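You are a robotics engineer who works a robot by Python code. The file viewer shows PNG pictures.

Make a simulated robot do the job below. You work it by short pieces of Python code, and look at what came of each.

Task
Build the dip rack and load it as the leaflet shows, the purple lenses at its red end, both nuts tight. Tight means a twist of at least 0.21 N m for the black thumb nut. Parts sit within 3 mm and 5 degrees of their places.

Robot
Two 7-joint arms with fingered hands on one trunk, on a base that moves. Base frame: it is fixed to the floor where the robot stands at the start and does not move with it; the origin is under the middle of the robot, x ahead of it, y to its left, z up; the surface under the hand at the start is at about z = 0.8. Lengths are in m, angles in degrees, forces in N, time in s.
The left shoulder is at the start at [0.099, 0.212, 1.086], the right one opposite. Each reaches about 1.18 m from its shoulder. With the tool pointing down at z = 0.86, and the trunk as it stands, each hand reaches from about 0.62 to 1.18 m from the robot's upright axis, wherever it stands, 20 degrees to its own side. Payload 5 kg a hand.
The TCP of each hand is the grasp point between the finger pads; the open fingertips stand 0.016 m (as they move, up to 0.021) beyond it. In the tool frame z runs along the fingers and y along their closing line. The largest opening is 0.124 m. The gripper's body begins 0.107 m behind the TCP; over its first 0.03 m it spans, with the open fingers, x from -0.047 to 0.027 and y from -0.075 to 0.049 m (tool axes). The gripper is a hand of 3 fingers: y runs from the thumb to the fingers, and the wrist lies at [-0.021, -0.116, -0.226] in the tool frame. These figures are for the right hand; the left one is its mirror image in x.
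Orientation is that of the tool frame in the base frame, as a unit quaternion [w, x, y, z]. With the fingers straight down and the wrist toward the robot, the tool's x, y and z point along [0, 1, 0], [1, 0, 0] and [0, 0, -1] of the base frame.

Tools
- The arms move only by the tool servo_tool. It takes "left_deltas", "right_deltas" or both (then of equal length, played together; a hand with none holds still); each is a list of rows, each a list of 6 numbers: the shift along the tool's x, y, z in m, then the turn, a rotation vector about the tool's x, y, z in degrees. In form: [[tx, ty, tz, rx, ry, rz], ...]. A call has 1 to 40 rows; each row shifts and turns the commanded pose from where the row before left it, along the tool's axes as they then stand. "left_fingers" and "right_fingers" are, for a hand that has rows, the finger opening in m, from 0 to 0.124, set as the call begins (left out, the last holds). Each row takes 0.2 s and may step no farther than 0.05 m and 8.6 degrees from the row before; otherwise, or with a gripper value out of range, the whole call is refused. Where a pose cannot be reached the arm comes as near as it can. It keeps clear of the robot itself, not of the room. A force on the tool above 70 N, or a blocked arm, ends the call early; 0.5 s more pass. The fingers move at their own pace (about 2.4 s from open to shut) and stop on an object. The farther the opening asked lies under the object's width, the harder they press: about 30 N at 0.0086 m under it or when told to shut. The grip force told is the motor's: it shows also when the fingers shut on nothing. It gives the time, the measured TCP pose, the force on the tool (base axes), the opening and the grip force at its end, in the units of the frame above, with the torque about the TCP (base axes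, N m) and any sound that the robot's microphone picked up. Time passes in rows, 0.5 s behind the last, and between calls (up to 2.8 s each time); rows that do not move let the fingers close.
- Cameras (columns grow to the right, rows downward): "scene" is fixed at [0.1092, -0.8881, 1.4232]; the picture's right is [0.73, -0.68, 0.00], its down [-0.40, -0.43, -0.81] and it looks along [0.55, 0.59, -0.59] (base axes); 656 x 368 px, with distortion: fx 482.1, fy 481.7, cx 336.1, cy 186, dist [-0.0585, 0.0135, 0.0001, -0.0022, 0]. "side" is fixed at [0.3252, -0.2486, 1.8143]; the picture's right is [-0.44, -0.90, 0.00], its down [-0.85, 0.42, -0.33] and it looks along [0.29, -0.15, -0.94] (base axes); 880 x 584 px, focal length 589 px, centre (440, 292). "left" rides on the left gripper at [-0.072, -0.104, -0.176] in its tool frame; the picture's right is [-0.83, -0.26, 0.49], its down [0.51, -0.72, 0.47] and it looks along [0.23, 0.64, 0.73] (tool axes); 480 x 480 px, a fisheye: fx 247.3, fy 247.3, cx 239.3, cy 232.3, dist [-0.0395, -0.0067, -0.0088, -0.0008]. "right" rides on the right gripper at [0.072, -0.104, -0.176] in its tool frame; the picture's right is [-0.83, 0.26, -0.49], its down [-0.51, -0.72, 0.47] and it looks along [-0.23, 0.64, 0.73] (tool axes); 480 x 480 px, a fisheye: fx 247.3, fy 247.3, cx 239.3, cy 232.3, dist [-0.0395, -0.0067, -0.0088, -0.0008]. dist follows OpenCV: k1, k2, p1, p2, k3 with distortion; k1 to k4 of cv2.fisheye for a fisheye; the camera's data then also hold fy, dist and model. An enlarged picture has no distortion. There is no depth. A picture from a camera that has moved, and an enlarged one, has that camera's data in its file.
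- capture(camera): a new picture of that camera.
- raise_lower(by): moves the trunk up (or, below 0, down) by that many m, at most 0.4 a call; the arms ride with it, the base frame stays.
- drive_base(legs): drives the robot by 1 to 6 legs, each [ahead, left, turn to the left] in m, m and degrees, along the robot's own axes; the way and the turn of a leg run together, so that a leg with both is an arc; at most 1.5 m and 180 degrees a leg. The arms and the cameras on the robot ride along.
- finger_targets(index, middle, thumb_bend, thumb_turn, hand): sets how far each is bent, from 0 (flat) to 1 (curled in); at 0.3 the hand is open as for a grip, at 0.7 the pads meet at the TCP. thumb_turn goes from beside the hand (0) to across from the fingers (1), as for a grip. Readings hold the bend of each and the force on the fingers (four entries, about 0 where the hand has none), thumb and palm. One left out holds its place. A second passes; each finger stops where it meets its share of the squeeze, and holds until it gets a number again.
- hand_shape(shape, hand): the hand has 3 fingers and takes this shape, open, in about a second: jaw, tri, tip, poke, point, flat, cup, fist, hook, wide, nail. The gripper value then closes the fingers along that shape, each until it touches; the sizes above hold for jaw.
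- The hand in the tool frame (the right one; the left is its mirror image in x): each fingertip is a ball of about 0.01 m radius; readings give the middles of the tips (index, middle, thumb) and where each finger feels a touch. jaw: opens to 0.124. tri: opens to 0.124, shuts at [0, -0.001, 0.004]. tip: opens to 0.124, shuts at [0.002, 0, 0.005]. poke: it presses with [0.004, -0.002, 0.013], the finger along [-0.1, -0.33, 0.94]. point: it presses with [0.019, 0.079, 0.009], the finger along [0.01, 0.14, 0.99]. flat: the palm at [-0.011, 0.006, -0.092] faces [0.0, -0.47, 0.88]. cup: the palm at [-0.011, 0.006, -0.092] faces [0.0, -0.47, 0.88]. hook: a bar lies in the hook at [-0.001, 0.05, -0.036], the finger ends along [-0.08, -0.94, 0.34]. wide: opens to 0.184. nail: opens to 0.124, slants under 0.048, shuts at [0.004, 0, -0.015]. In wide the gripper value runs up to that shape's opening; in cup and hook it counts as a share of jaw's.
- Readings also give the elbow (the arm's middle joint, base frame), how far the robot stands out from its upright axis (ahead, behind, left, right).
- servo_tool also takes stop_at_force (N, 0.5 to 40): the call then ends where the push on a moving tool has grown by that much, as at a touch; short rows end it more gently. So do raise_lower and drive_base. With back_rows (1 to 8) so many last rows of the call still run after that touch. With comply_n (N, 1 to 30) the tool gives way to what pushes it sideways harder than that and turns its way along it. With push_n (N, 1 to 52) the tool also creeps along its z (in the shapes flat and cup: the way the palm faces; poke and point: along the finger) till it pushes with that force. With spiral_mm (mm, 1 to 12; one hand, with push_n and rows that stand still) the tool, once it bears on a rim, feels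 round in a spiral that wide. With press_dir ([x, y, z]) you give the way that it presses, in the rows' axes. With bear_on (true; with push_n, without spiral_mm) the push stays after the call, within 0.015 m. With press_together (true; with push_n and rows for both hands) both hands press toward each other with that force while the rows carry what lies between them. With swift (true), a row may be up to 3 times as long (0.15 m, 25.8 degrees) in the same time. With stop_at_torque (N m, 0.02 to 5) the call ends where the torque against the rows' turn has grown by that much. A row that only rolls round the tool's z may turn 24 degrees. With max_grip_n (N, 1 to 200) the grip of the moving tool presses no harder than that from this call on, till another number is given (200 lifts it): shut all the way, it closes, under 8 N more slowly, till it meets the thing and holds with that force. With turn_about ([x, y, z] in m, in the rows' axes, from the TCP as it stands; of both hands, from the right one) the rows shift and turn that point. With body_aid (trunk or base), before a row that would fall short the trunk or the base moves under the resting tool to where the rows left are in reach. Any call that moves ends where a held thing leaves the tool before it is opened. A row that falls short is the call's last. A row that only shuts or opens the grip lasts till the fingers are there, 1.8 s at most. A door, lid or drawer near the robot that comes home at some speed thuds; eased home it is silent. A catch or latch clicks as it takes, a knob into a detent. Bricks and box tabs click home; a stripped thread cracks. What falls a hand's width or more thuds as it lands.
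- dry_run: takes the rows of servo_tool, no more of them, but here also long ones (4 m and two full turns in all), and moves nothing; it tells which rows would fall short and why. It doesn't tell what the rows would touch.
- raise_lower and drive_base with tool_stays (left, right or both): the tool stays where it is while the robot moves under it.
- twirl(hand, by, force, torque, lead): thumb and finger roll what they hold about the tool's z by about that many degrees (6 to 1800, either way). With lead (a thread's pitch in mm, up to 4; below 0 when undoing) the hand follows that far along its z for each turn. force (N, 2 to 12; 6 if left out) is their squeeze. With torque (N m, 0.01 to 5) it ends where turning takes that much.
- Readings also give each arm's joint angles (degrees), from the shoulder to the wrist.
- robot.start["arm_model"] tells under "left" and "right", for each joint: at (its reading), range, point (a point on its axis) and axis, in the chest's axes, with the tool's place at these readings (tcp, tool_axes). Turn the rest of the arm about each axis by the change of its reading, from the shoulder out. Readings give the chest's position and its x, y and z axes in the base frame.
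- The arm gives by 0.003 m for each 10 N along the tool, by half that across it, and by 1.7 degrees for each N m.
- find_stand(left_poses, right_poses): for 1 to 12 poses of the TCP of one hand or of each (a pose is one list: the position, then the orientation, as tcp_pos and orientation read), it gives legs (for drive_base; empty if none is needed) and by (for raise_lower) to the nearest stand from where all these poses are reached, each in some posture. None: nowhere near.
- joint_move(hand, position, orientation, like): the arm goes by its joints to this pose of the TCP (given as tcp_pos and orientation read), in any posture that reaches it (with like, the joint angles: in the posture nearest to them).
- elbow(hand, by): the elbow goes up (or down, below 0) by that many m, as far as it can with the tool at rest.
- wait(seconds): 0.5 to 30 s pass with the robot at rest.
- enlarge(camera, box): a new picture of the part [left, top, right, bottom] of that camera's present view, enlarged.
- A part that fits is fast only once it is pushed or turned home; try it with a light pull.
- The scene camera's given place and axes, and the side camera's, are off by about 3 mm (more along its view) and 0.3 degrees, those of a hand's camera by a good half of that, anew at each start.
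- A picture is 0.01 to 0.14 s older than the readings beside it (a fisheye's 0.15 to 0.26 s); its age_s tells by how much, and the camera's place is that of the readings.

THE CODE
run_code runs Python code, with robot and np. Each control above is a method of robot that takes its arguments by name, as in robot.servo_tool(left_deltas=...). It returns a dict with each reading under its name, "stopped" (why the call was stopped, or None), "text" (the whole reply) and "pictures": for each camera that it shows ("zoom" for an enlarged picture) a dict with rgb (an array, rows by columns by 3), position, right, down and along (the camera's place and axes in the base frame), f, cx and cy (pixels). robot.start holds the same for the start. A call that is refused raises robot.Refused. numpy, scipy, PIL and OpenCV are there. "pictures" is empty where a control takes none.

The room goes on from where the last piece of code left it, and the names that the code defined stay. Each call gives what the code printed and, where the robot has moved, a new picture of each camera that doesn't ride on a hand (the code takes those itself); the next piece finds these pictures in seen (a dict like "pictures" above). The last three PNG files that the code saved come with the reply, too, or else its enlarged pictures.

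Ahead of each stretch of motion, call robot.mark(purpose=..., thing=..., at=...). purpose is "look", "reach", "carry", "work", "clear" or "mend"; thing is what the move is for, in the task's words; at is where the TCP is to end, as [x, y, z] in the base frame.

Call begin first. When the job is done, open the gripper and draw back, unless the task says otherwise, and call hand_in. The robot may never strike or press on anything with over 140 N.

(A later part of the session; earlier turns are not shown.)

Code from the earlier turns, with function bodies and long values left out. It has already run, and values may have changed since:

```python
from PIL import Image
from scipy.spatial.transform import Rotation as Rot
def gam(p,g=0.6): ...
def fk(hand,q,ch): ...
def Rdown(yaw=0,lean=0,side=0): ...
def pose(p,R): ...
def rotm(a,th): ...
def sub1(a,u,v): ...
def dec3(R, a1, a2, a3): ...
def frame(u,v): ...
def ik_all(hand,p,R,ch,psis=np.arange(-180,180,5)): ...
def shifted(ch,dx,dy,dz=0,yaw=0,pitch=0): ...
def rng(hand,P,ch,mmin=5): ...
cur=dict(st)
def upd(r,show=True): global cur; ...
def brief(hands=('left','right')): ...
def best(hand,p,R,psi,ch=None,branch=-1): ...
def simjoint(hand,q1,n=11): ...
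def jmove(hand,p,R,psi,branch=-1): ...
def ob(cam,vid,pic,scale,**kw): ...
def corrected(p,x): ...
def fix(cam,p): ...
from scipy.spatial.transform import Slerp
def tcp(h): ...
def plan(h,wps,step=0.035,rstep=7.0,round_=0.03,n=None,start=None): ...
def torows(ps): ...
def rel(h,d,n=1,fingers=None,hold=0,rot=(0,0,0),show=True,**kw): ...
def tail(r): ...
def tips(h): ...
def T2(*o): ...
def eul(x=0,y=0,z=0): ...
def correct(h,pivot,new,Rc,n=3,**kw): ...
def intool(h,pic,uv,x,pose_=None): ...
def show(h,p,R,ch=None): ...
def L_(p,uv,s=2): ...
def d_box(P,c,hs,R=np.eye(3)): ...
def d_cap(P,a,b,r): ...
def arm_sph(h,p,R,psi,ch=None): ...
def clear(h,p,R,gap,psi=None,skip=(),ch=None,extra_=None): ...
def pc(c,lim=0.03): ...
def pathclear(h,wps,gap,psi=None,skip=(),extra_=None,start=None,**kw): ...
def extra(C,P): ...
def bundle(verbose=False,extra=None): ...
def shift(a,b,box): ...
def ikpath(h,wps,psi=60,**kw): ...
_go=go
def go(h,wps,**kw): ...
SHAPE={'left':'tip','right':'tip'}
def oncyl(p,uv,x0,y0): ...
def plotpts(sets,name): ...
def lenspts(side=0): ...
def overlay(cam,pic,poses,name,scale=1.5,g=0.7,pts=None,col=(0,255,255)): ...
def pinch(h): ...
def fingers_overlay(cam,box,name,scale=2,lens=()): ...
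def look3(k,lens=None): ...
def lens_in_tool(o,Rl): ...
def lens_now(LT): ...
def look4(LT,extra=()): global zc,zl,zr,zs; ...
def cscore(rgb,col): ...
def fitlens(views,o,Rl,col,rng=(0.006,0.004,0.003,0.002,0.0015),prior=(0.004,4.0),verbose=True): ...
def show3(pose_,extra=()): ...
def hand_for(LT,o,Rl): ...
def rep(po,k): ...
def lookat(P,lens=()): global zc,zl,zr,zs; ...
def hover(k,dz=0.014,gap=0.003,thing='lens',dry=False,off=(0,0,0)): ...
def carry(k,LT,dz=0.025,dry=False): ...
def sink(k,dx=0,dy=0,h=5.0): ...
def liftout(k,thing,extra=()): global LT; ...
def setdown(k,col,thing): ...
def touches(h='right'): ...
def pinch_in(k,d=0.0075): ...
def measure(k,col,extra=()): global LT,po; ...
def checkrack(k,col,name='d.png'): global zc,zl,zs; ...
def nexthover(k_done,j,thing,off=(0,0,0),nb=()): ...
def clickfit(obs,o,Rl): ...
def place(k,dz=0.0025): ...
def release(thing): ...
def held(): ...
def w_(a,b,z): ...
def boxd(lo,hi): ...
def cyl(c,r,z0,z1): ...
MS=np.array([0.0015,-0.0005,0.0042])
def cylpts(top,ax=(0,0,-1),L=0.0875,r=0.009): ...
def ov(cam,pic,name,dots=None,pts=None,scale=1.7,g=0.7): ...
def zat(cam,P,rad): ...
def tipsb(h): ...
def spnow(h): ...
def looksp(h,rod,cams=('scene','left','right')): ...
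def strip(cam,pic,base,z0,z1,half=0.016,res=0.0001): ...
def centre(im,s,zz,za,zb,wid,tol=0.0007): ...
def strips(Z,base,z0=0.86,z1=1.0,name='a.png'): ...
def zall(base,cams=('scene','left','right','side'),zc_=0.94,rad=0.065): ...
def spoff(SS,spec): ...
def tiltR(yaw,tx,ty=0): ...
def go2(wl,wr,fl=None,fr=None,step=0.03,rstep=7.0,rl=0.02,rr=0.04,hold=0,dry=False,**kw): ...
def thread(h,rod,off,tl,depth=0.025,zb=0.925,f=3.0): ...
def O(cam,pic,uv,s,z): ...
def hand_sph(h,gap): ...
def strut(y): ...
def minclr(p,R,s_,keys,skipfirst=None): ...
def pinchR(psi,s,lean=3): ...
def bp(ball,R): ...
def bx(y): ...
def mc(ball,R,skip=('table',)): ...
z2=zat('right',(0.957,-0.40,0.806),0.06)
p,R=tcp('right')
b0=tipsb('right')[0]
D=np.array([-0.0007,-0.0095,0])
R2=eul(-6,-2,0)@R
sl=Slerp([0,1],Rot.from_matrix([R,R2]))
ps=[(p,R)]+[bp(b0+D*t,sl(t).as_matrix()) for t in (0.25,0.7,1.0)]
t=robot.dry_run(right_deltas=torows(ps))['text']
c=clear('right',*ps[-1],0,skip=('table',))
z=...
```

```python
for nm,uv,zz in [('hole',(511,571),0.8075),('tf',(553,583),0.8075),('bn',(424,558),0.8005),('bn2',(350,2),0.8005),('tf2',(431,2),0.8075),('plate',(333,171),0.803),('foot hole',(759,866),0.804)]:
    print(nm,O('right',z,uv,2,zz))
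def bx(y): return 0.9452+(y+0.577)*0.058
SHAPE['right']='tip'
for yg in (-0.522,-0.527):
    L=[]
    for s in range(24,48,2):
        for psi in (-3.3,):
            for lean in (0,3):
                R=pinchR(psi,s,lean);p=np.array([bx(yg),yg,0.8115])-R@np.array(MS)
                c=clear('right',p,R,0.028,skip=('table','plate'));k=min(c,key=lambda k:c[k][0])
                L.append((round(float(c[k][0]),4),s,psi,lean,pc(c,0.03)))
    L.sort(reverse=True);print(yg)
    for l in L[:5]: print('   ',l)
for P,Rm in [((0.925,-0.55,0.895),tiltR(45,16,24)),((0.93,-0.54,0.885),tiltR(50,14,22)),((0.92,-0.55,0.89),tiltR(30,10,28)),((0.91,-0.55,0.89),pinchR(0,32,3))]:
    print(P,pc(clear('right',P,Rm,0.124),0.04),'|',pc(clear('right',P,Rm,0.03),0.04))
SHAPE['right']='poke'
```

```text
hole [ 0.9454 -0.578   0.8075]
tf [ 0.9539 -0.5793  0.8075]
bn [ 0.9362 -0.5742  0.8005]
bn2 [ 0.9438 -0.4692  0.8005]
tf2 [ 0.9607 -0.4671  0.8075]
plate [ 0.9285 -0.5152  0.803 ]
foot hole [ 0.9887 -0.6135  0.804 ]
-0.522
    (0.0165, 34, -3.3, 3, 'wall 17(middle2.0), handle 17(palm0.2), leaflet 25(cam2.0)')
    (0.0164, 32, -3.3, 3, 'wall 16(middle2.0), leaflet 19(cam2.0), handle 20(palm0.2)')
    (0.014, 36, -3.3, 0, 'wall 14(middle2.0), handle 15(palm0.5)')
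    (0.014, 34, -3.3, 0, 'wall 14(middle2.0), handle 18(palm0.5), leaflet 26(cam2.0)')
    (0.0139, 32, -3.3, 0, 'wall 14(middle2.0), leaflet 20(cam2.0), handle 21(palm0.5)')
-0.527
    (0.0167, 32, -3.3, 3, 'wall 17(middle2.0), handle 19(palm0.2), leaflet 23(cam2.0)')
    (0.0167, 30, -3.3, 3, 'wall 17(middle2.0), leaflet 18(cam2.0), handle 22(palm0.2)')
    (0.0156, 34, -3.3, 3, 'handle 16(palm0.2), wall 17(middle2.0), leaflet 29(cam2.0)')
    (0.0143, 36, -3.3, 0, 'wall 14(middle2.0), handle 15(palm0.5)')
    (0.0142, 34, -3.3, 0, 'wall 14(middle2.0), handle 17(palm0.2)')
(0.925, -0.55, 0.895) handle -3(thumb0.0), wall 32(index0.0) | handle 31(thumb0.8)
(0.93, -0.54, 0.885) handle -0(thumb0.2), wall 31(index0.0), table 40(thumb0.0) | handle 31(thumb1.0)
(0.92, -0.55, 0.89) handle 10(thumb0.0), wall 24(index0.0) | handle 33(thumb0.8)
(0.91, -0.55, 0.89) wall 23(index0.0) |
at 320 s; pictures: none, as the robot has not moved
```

```python
p,R=tcp('right')
Rg=pinchR(-3.3,33,3)
w=[(p+[-0.004,-0.002,0.022],tiltR(66,17,20)),((0.928,-0.545,0.875),tiltR(35,11,27)),((0.912,-0.548,0.888),pinchR(0,32,3))]
pathclear('right',w,0,skip=('table',))
t=go('right',w,dry=True)
assert 'every row' in t
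robot.mark(purpose='reach',thing='green bar',at=[0.947,-0.527,0.815])
r=_go('right',w,step=0.03,rstep=7,round_=0.02)
r=robot.hand_shape(shape='tip',hand='right');upd(r,False);SHAPE['right']='tip';tips('right');brief(['right'])
R_=robot.capture(camera='right')['pictures']['right'];ov('right',R_,'c.png',pts=[(0.946,-0.577,0.8075),(bx(-0.524),-0.524,0.8075)],scale=2)
```

```text
handle 12(thumb2.5@0), plate 13(index0.0@0), wall 38(middle2.0@7)
13 every row is in reach
right fingertips at the last pose, as now bent (base frame): [[0.916, -0.543, 0.885], [0.905, -0.589, 0.927], [0.907, -0.567, 0.933]]
t 323.4 stopped: None | base [-0.0308, -0.218, 0.3] chest [0.0204, -0.2172, 1.259] 26.2
right [0.9127, -0.549, 0.8856] [-0.175, 0.686, 0.674, 0.212] F [-0.3, -0.4, -0.8] M [0.02, -0.01, -0.01] gap 0.0002 grip 0.1 poke
    q [92.7, 49.2, -73.3, 66.3, 97.4, -36.1, 16.4] elbow [0.3563, -0.7676, 1.1236]
right tips tool [[0.0002, 0.0659, 0.0049], [-0.0129, -0.0051, -0.0576], [0.0011, -0.069, 0.0025]] 
   base [[0.979, -0.5482, 0.885], [0.9045, -0.5901, 0.9276], [0.8442, -0.5447, 0.8809]] forces [0.0, 0.0, 0.0, 0.1, 0.0, 0.1]
t 324.3 stopped: None | base [-0.0308, -0.218, 0.3] chest [0.0205, -0.2171, 1.259] 26.2
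right [0.9129, -0.549, 0.8858] [-0.174, 0.685, 0.674, 0.213] F [-0.1, -0.7, 0.1] M [0.02, 0.01, 0.0] gap 0.1128 grip 0.0 tip
    q [92.7, 49.2, -73.3, 66.3, 97.4, -36.1, 16.3] elbow [0.3563, -0.7676, 1.1236]
at 324 s; pictures: scene, side, c.png
```

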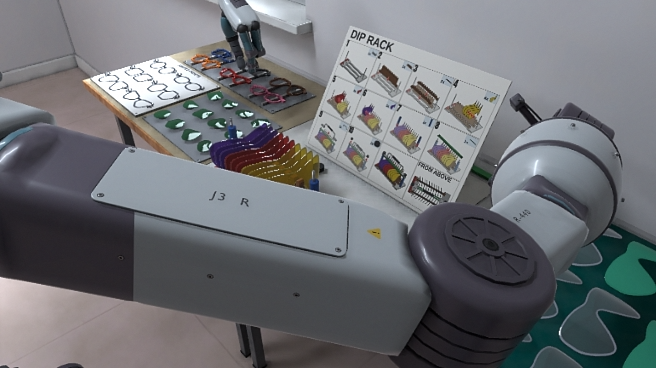

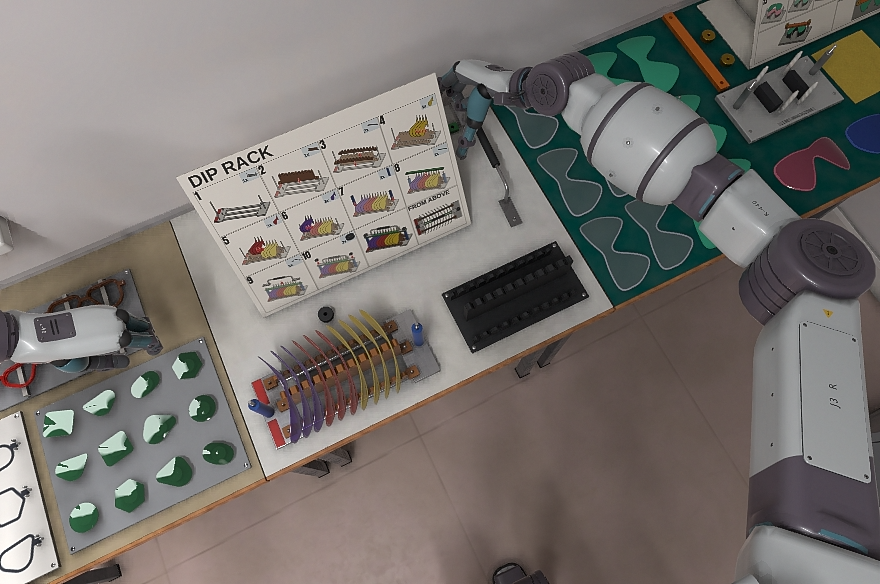

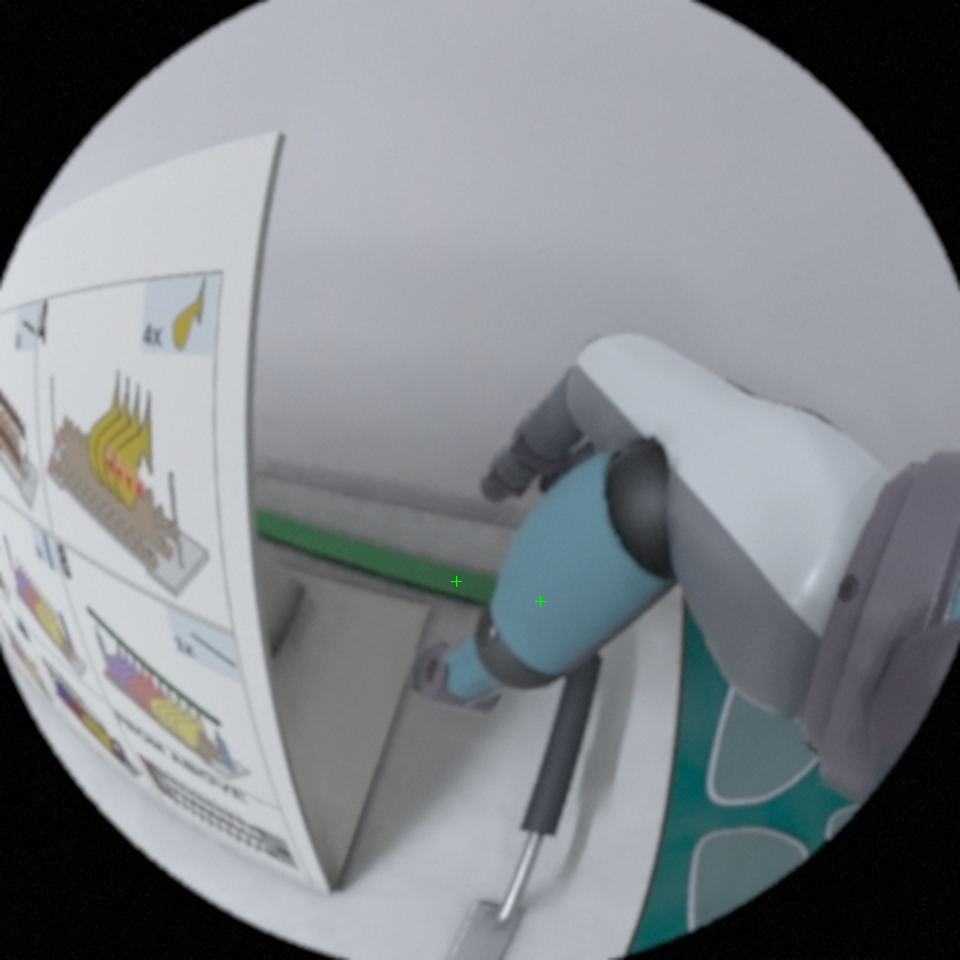

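```python
def bx(y): return 0.9456+(y+0.578)*0.058
yg=-0.525;MS=np.array(MS)
G=np.array([bx(yg),yg,0.8115]);pg=G-Rg@MS
w=[(pg+[-0.012,-0.007,0.045],Rg),(pg+[0,0,0.016],Rg)]
pathclear('right',w,0.03,skip=('table',))
r=go('right',w,fingers=0.030,n=10,round_=0.015,hold=2);tips('right')
R_=robot.capture(camera='right')['pictures']['right'];ov('right',R_,'c.png',pts=[(0.946,-0.577,0.8075),(bx(yg),yg,0.8075)]+list(tipsb('right')),scale=2)
z=zat('right',(bx(yg),yg+0.01,0.81),0.045);Image.fromarray(gam(z,0.6)).resize((960,960),Image.LANCZOS).save('b.png')
```

```text
plate 16(thumb0.0@8), wall 16(middle2.0@8), leaflet 28(cam2.0@8), handle 29(middle0.0@8)
t 328.9 stopped: None | base [-0.0308, -0.218, 0.3] chest [0.0211, -0.2163, 1.2603] 26.1
right [0.9489, -0.5261, 0.83] [-0.178, 0.702, 0.653, 0.222] F [0.7, 0.1, 0.2] M [0.01, 0.0, -0.01] gap 0.029 grip 0.1 tip
    q [90.4, 41.9, -73.1, 56.3, 98.5, -32.8, 13.9] elbow [0.3852, -0.723, 1.0962]
   >> ['left_mean force: [-0.47, 0.37, 0.57]', 'right_mean force: [0.03, 0.01, -0.1]']
right tips tool [[0.002, 0.0239, 0.0048], [-0.0132, -0.0041, -0.0578], [-0.0006, -0.0257, 0.004]] 
   base [[0.9732, -0.5238, 0.828], [0.9396, -0.568, 0.8711], [0.9236, -0.5223, 0.8253]] forces [0.1, 0.0, 0.0, 0.0, 0.0, 0.1]
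at 329 s; pictures: scene, side, c.png, b.png
```

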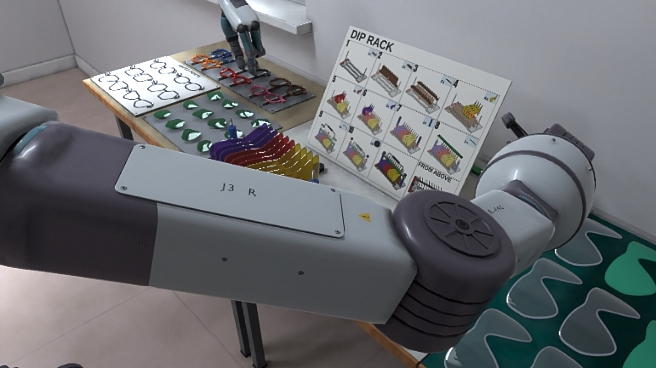

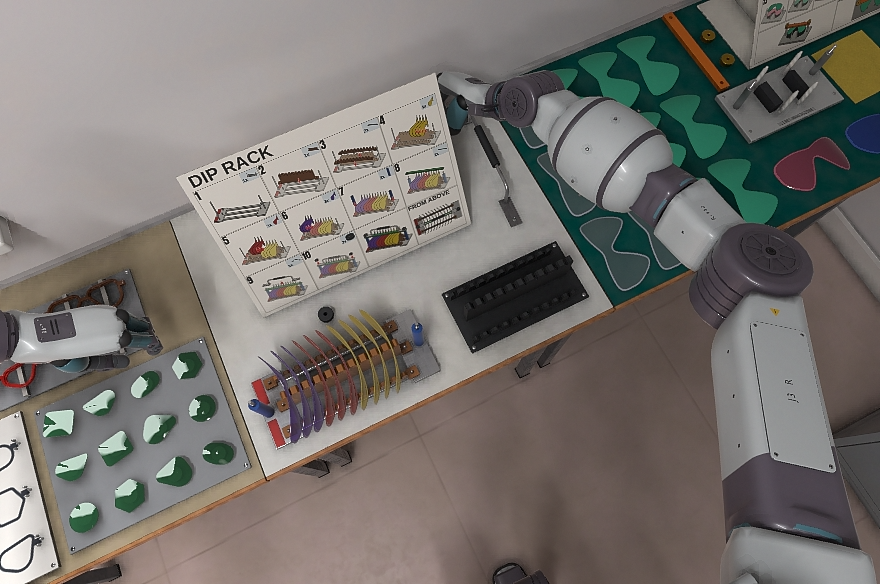

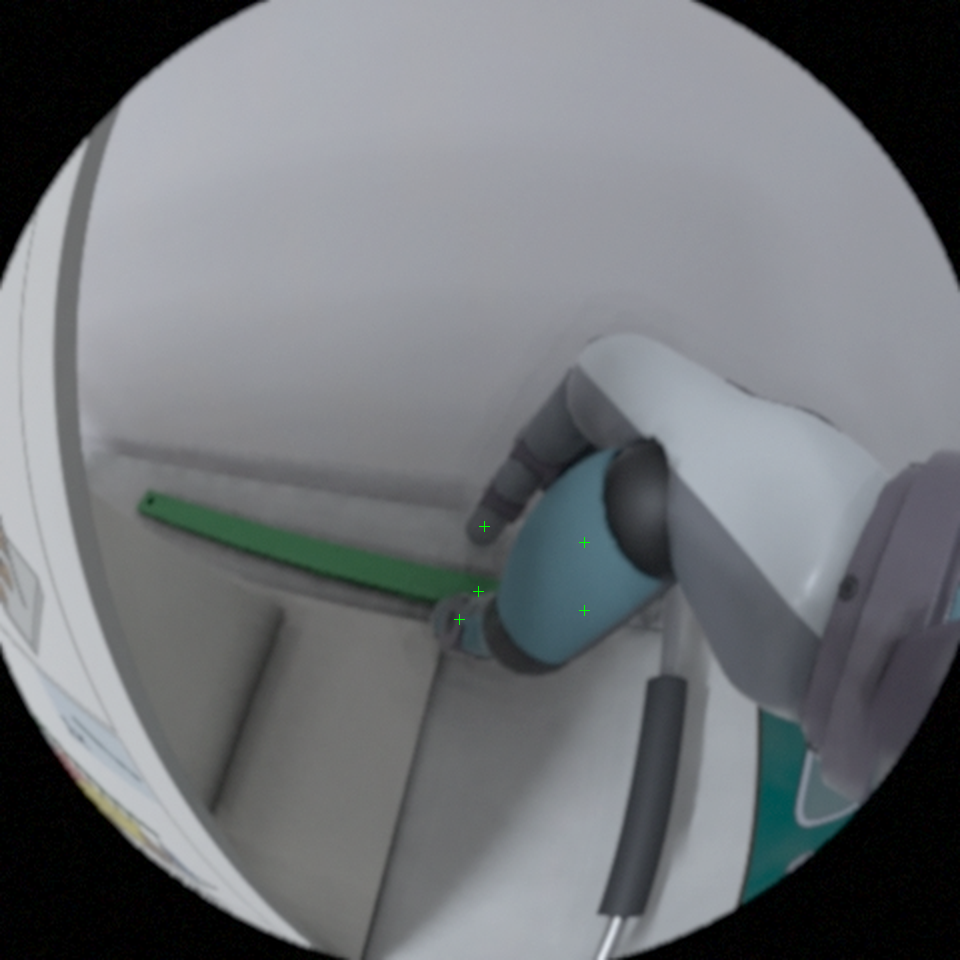

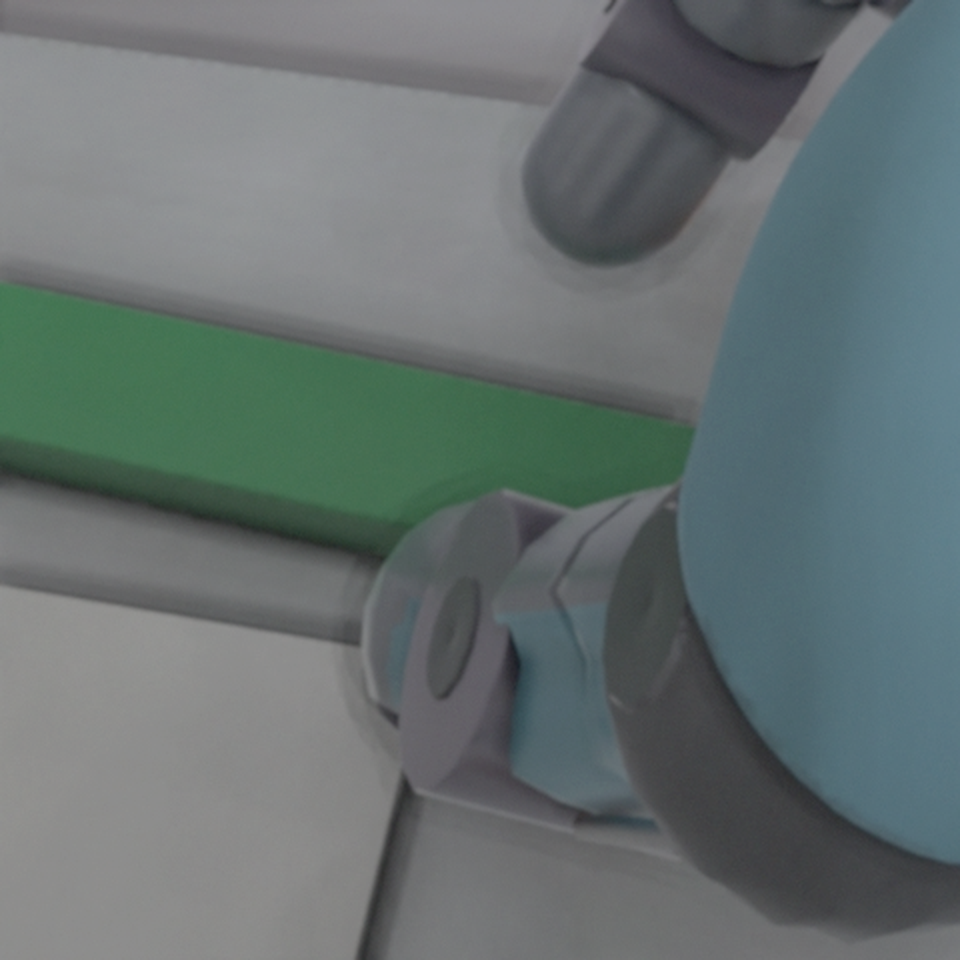

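```python
for nm,uv,zz in [('tf',(5,283),0.8075),('tf',(690,428),0.8075),('tn',(5,437),0.8075),('tn',(400,522),0.8075),('plate',(400,790),0.803)]:
    print(nm,O('right',z,uv,2,zz))
print('far hole',O('right',R_,(151,499),2,0.8075))
Rg=pinchR(-3.3,33,0.5)
G=np.array([bx(-0.527),-0.527,0.8115]);pg=G-Rg@MS
print(pc(clear('right',pg,Rg,0.03,skip=('table',))))
r=go('right',[(pg+[0,0,0.006],Rg),(pg+[0,0,-0.003],Rg)],step=0.005,round_=0.003,stop_at_force=2.5);tips('right');print(touches())
z=zat('right',(bx(yg),yg+0.01,0.81),0.045);Image.fromarray(gam(z,0.6)).resize((960,960),Image.LANCZOS).save('b.png')
```

```text
tf [ 0.9614 -0.4572  0.8075]
tf [ 0.9564 -0.535   0.8075]
tn [ 0.943  -0.4643  0.8075]
tn [ 0.9407 -0.5077  0.8075]
plate [ 0.9158 -0.5136  0.803 ]
far hole [ 0.9648 -0.2938  0.8075]
plate 6(thumb0.0), wall 14(middle2.0), handle 19(palm0.2), leaflet 28(cam2.0)
t 330.5 stopped: stopped in row 6 (right hand): the force on the tool changed by as much as was asked; the commanded pose now lies on the row's line, as far along as the tool got | base [-0.0308, -0.2179, 0.3] chest [0.0213, -0.2162, 1.2603] 26.1
right [0.9492, -0.531, 0.8173] [-0.193, 0.697, 0.657, 0.212] F [-0.4, 0.4, 0.1] M [0.02, 0.05, -0.01] gap 0.0322 grip 0.0 tip
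    q [89.5, 40.0, -70.8, 52.0, 101.8, -35.9, 8.3] elbow [0.3938, -0.7109, 1.0881]
   >> ["stopped in row 6 (right hand): the force on the tool changed by as much as was asked; the commanded pose now lies on the row's line, as far along as the tool got"]
right tips tool [[0.002, 0.0239, 0.0048], [-0.0132, -0.0041, -0.0578], [0.0004, -0.0259, 0.0031]] 
   base [[0.9733, -0.5282, 0.8146], [0.9421, -0.5734, 0.8583], [0.9235, -0.5274, 0.8147]] forces [0.1, 0.0, 0.0, 0.0, 0.0, 0.0]
None
at 330 s; pictures: scene, side, b.png
```

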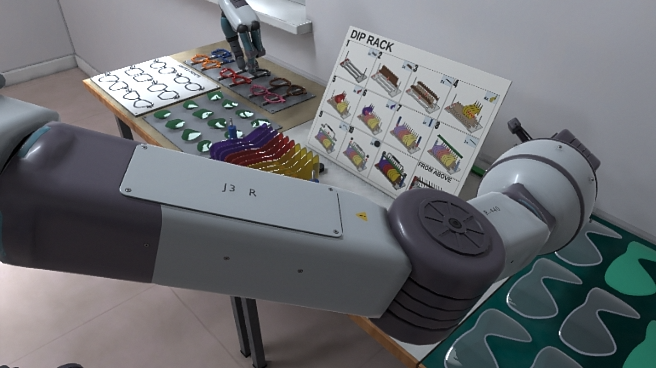

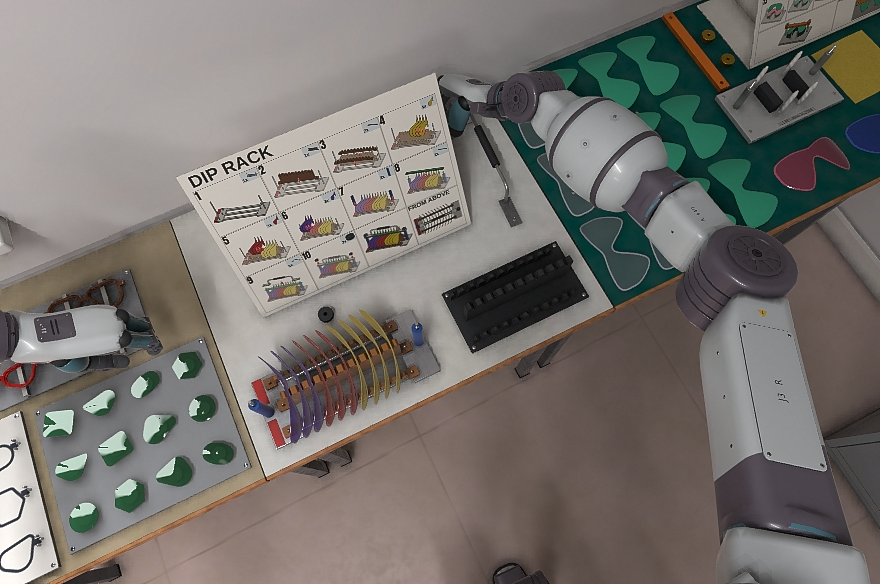

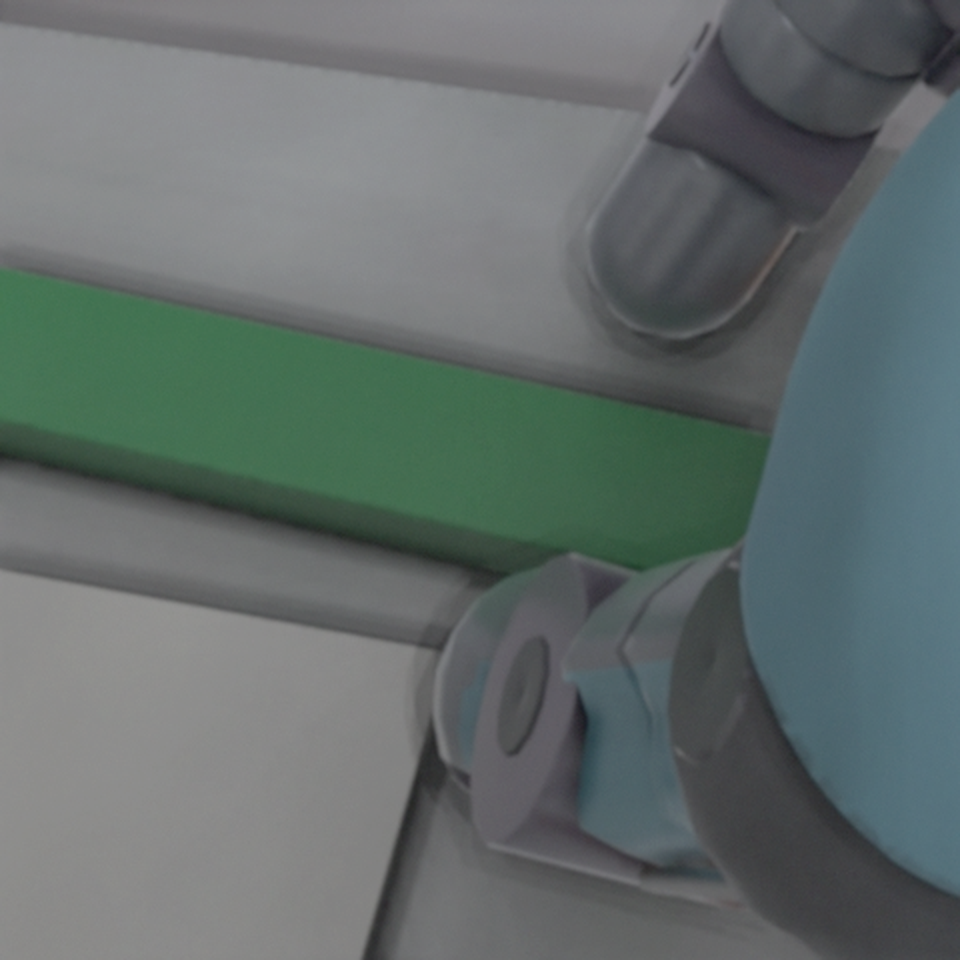

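```python
p,R=tcp('right');dn=(R.T@[0,0,-1.]).tolist()
r=robot.servo_tool(right_deltas=[[0.]*6]*4,push_n=2,press_dir=dn);upd(r,False);brief(['right']);tail(r);tips('right')
p,R=tcp('right')
for t_ in (touches() or []):
    if t_ is not None: print('touch',t_,(p+R@np.array(t_)).round(4))
```

```text
t 331.6 stopped: None | base [-0.0308, -0.218, 0.3] chest [0.0198, -0.2163, 1.2608] 26.1
right [0.9473, -0.532, 0.8164] [-0.194, 0.698, 0.657, 0.211] F [0.3, -0.3, 3.6] M [0.02, 0.1, 0.03] gap 0.0301 grip 0.1 tip
    q [89.4, 39.9, -70.6, 51.7, 101.9, -36.1, 8.1] elbow [0.3936, -0.7114, 1.0881]
   >> ['left_mean force: [-0.13, -0.13, 0.24]', 'right_mean force: [0.14, -0.38, 1.21]', 'right_touch: [-, -, [-0.0071, -0.0277, 0.0151]]']
right tips tool [[0.002, 0.0239, 0.0048], [-0.0132, -0.0041, -0.0578], [0.0002, -0.0258, 0.0044]] 
   base [[0.9714, -0.5292, 0.8136], [0.9403, -0.5744, 0.8574], [0.9217, -0.5278, 0.8127]] forces [0.0, 0.0, 0.0, 0.0, 4.0, 0.0]
touch [-0.0071, -0.0277, 0.0151] [ 0.9199 -0.5279  0.7997]
at 332 s; pictures: scene, side
```

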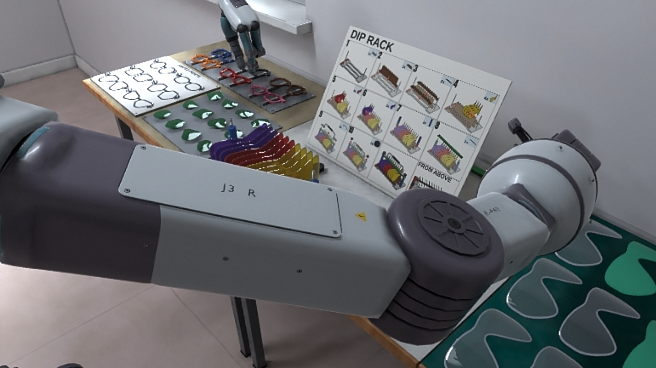

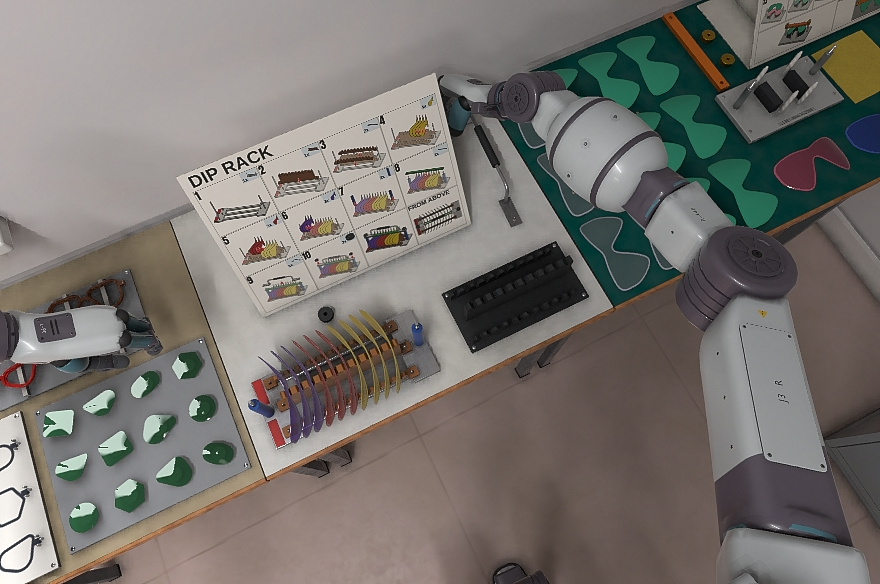

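```python
p,R=tcp('right');dn=(R.T@[0,0,-1.]).tolist()
r=robot.servo_tool(right_deltas=[[0.]*6]*3,right_fingers=0.0,max_grip_n=8,push_n=2,press_dir=dn);upd(r,False);brief(['right']);tail(r);tips('right')
def tch(h='right'):
    p,R=tcp(h);T=np.array(cur[h+'_fingertips'])
    for i,t_ in enumerate(touches(h) or []):
        if t_ is not None: print('touch',i,t_,'base',(p+R@np.array(t_)).round(4),'rel ball',(R@(np.array(t_)-T[i])).round(4))
tch()
z=zat('right',(bx(yg),yg+0.01,0.81),0.045);Image.fromarray(gam(z,0.6)).resize((960,960),Image.LANCZOS).save('b.png')
```

```text
t 333.7 stopped: None | base [-0.0308, -0.2179, 0.3] chest [0.02, -0.2161, 1.2608] 26.1
right [0.949, -0.5315, 0.8178] [-0.193, 0.698, 0.658, 0.209] F [0.1, -0.4, 2.3] M [0.02, 0.0, 0.01] gap 0.0085 grip 5.2 tip
    q [89.7, 39.9, -71.0, 51.9, 101.3, -36.1, 8.8] elbow [0.3909, -0.7108, 1.0909]
   >> ['left_mean force: [-0.05, 0.11, 0.17]', 'right_mean force: [-0.43, 0.25, 2.73]', 'right_touch: [[-0.0007, 0.0081, 0.0103], -, [-0.0028, -0.0109, 0.009]]']
right tips tool [[0.0025, 0.0119, 0.005], [-0.0132, -0.0041, -0.0645], [0.0007, -0.0147, 0.0027]] 
   base [[0.9612, -0.5274, 0.815], [0.9418, -0.5774, 0.8647], [0.9345, -0.5286, 0.8158]] forces [3.4, 0.1, 0.0, 0.0, 2.9, 0.0]
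touch 0 [-0.0007, 0.0081, 0.0103] base [ 0.9574 -0.527   0.8088] rel ball [-0.0037  0.0004 -0.0062]
touch 2 [-0.0028, -0.0109, 0.009] base [ 0.9383 -0.5283  0.8087] rel ball [ 0.0039  0.0003 -0.0072]
at 334 s; pictures: scene, side, b.png
```

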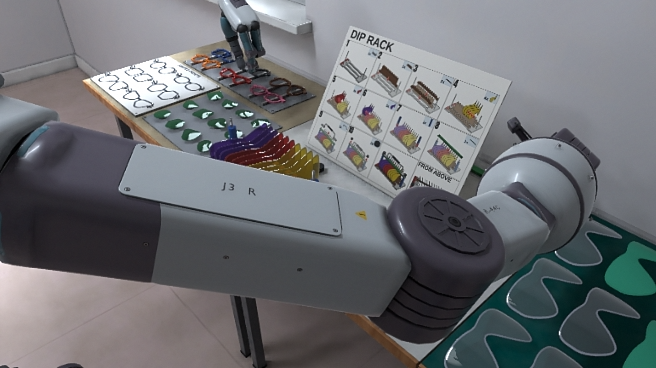

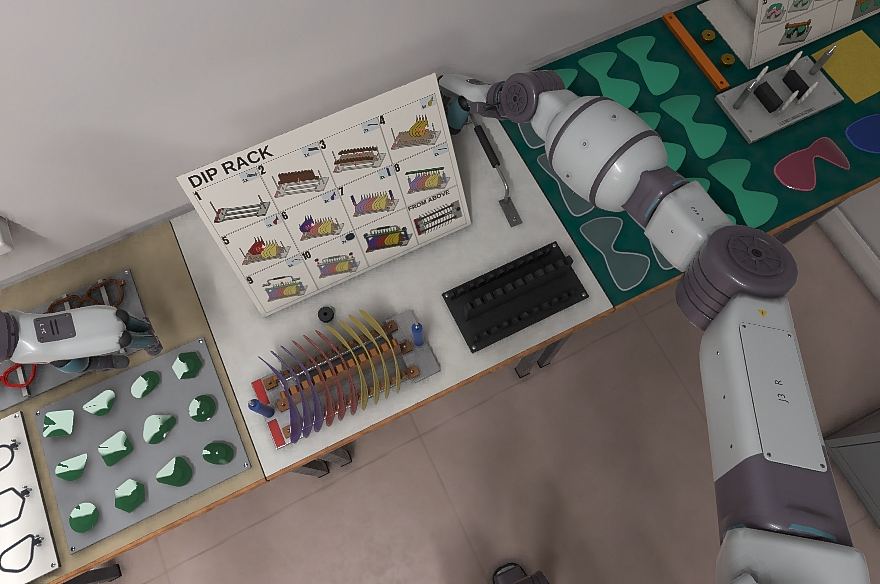

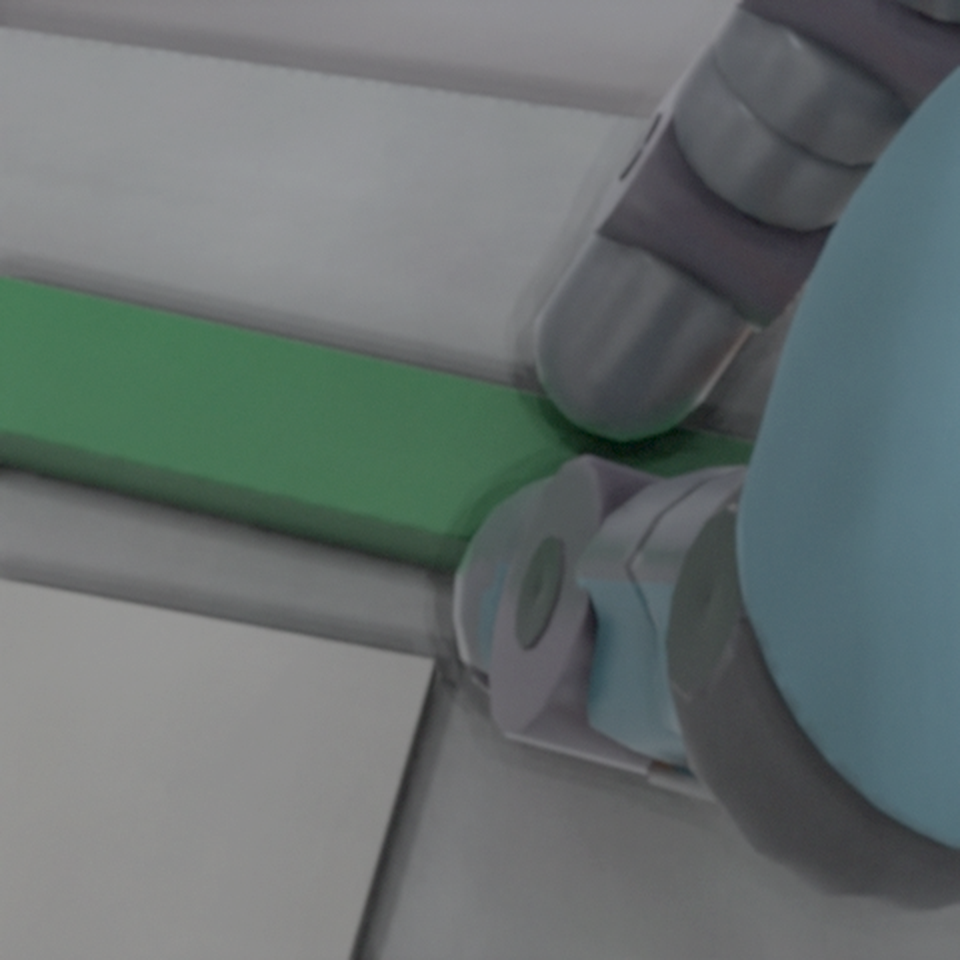

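```python
p,R=tcp('right')
P1=p+[-0.028,-0.006,0.028]
print(pc(clear('right',P1,R,0.124),0.04))
robot.mark(purpose='mend',thing='green bar',at=P1.round(4).tolist())
ps=[(p,R),(p+[0,0,0.0005],R),(p+[0,0,0.003],R),(p+[0,0,0.010],R),(p+[-0.006,-0.001,0.020],R),(p+[-0.019,-0.004,0.026],R),(P1,R)]
r=robot.servo_tool(right_deltas=[[0.]*6]*2+torows(ps),right_fingers=0.03);upd(r,False);brief(['right']);tail(r);tips('right')
assert np.linalg.norm(tcp('right')[0]-P1)<0.005
r=robot.hand_shape(shape='nail',hand='right');upd(r,False);tips('right');brief(['right'])
R_=robot.capture(camera='right')['pictures']['right'];ov('right',R_,'c.png',pts=[(0.946,-0.577,0.8075),(bx(yg),yg,0.8075),(0.9648,-0.2938,0.8075)]+list(tipsb('right')),scale=2)
```

```text
wall 12(index0.0), handle 27(middle1.5), table 32(thumb0.0), plate 33(thumb0.0)
t 336.4 stopped: None | base [-0.0308, -0.2179, 0.3] chest [0.0205, -0.2174, 1.2612] 26.1
right [0.9204, -0.5352, 0.8445] [-0.193, 0.698, 0.658, 0.209] F [0.4, 0.5, 0.0] M [-0.01, 0.02, 0.03] gap 0.0311 grip 0.0 tip
    q [89.9, 45.7, -72.2, 61.9, 97.2, -35.6, 16.5] elbow [0.366, -0.7451, 1.1038]
right tips tool [[0.0018, 0.0255, 0.0049], [-0.0129, -0.0029, -0.0573], [-0.0003, -0.0258, 0.0025]] 
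   base [[0.9461, -0.5326, 0.8415], [0.9147, -0.577, 0.8855], [0.8947, -0.5325, 0.8421]] forces [0.1, 0.0, 0.1, 0.0, 0.0, 0.0]
right tips tool [[0.001, 0.0657, 0.0049], [-0.0129, -0.0029, -0.0573], [-0.0004, -0.0711, 0.0026]] 
   base [[0.986, -0.536, 0.8413], [0.9146, -0.5773, 0.8857], [0.8493, -0.5301, 0.8421]] forces [0.0, 0.0, 0.0, 0.0, 0.1, 0.1]
t 337.4 stopped: None | base [-0.0308, -0.218, 0.3] chest [0.0203, -0.2176, 1.2612] 26.1
right [0.9202, -0.5355, 0.8447] [-0.194, 0.698, 0.657, 0.208] F [-0.3, 0.0, 0.8] M [0.01, 0.02, 0.0] gap 0.1176 grip 0.0 nail
    q [89.9, 45.7, -72.2, 61.8, 97.3, -35.7, 16.4] elbow [0.366, -0.7451, 1.1038]
at 337 s; pictures: scene, side, c.png
```

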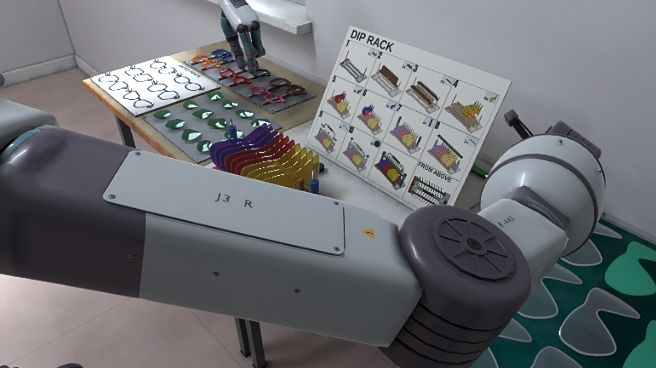

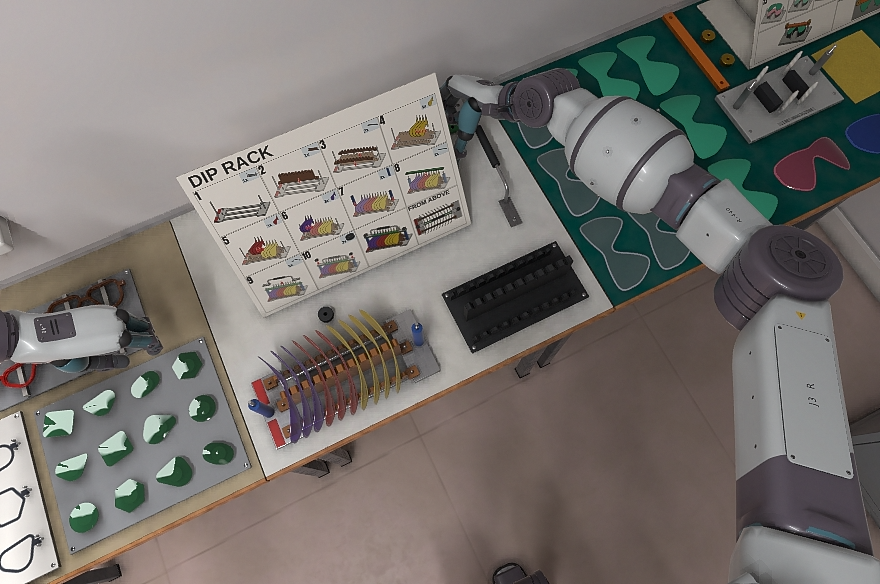

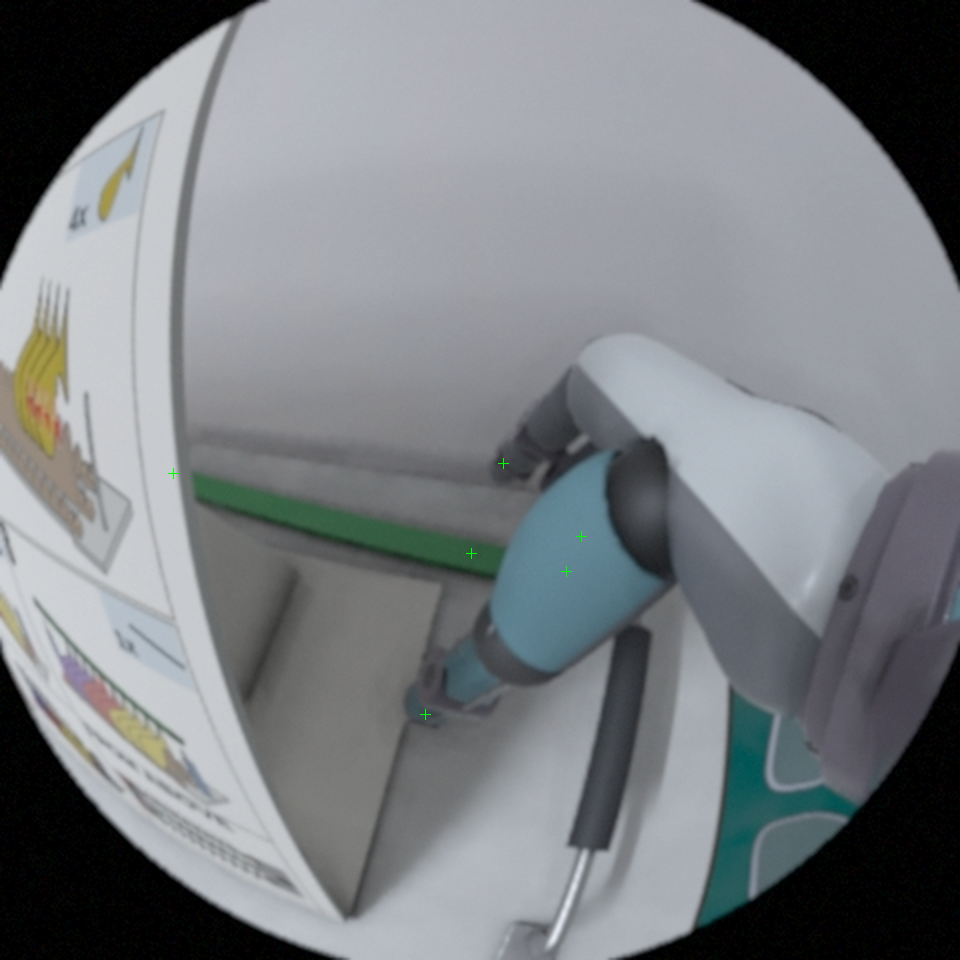

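```python
p,R=tcp('right')
robot.mark(purpose='reach',thing='green bar',at=[0.949,-0.522,0.805])
P2=np.array([0.9485,-0.5265,0.832])
ts=np.array([0.02,0.07,0.16,0.28,0.42,0.57,0.72,0.86,0.96,1.0])
ps=[(p,R)]+[(p+(P2-p)*t,R) for t in ts]
r=robot.servo_tool(right_deltas=torows(ps)+[[0.]*6]*2,right_fingers=0.030);upd(r,False);brief(['right']);tail(r);tips('right');print(cur['right_bend'])
R_=robot.capture(camera='right')['pictures']['right'];ov('right',R_,'c.png',pts=[(0.946,-0.577,0.8075),(bx(yg),yg,0.8075),(0.9648,-0.2938,0.8075)]+list(tipsb('right')),scale=2)
z=zat('right',tipsb('right')[[0,2]].mean(0),0.05);Image.fromarray(gam(z,0.6)).resize((960,960),Image.LANCZOS).save('b.png')
```

```text
t 342.4 stopped: None | base [-0.0309, -0.2179, 0.3] chest [0.0213, -0.2162, 1.2604] 26.1
right [0.9487, -0.5291, 0.8318] [-0.191, 0.699, 0.657, 0.21] F [-6.2, 0.3, 0.2] M [-0.04, -0.31, -0.13] gap 0.0296 grip 0.0 nail
    q [89.9, 40.7, -70.2, 54.0, 98.9, -36.6, 11.5] elbow [0.3901, -0.7147, 1.0919]
   >> ['left_mean force: [0.05, -0.03, -0.14]', 'right_mean force: [-4.31, -0.12, 0.08]', 'right_touch: [[0.0052, 0.0718, -0.0471], -, -]']
right tips tool [[0.0035, 0.0239, -0.0155], [-0.0129, -0.0029, -0.0573], [0.0028, -0.0258, -0.0166]] 
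   base [[0.9721, -0.5361, 0.8469], [0.9427, -0.5708, 0.8728], [0.9224, -0.5341, 0.847]] forces [5.8, 0.1, 0.1, 0.1, 0.0, 0.0]
[0.71, 0.93, 0.5, 1.0]
at 342 s; pictures: scene, side, c.png, b.png
```

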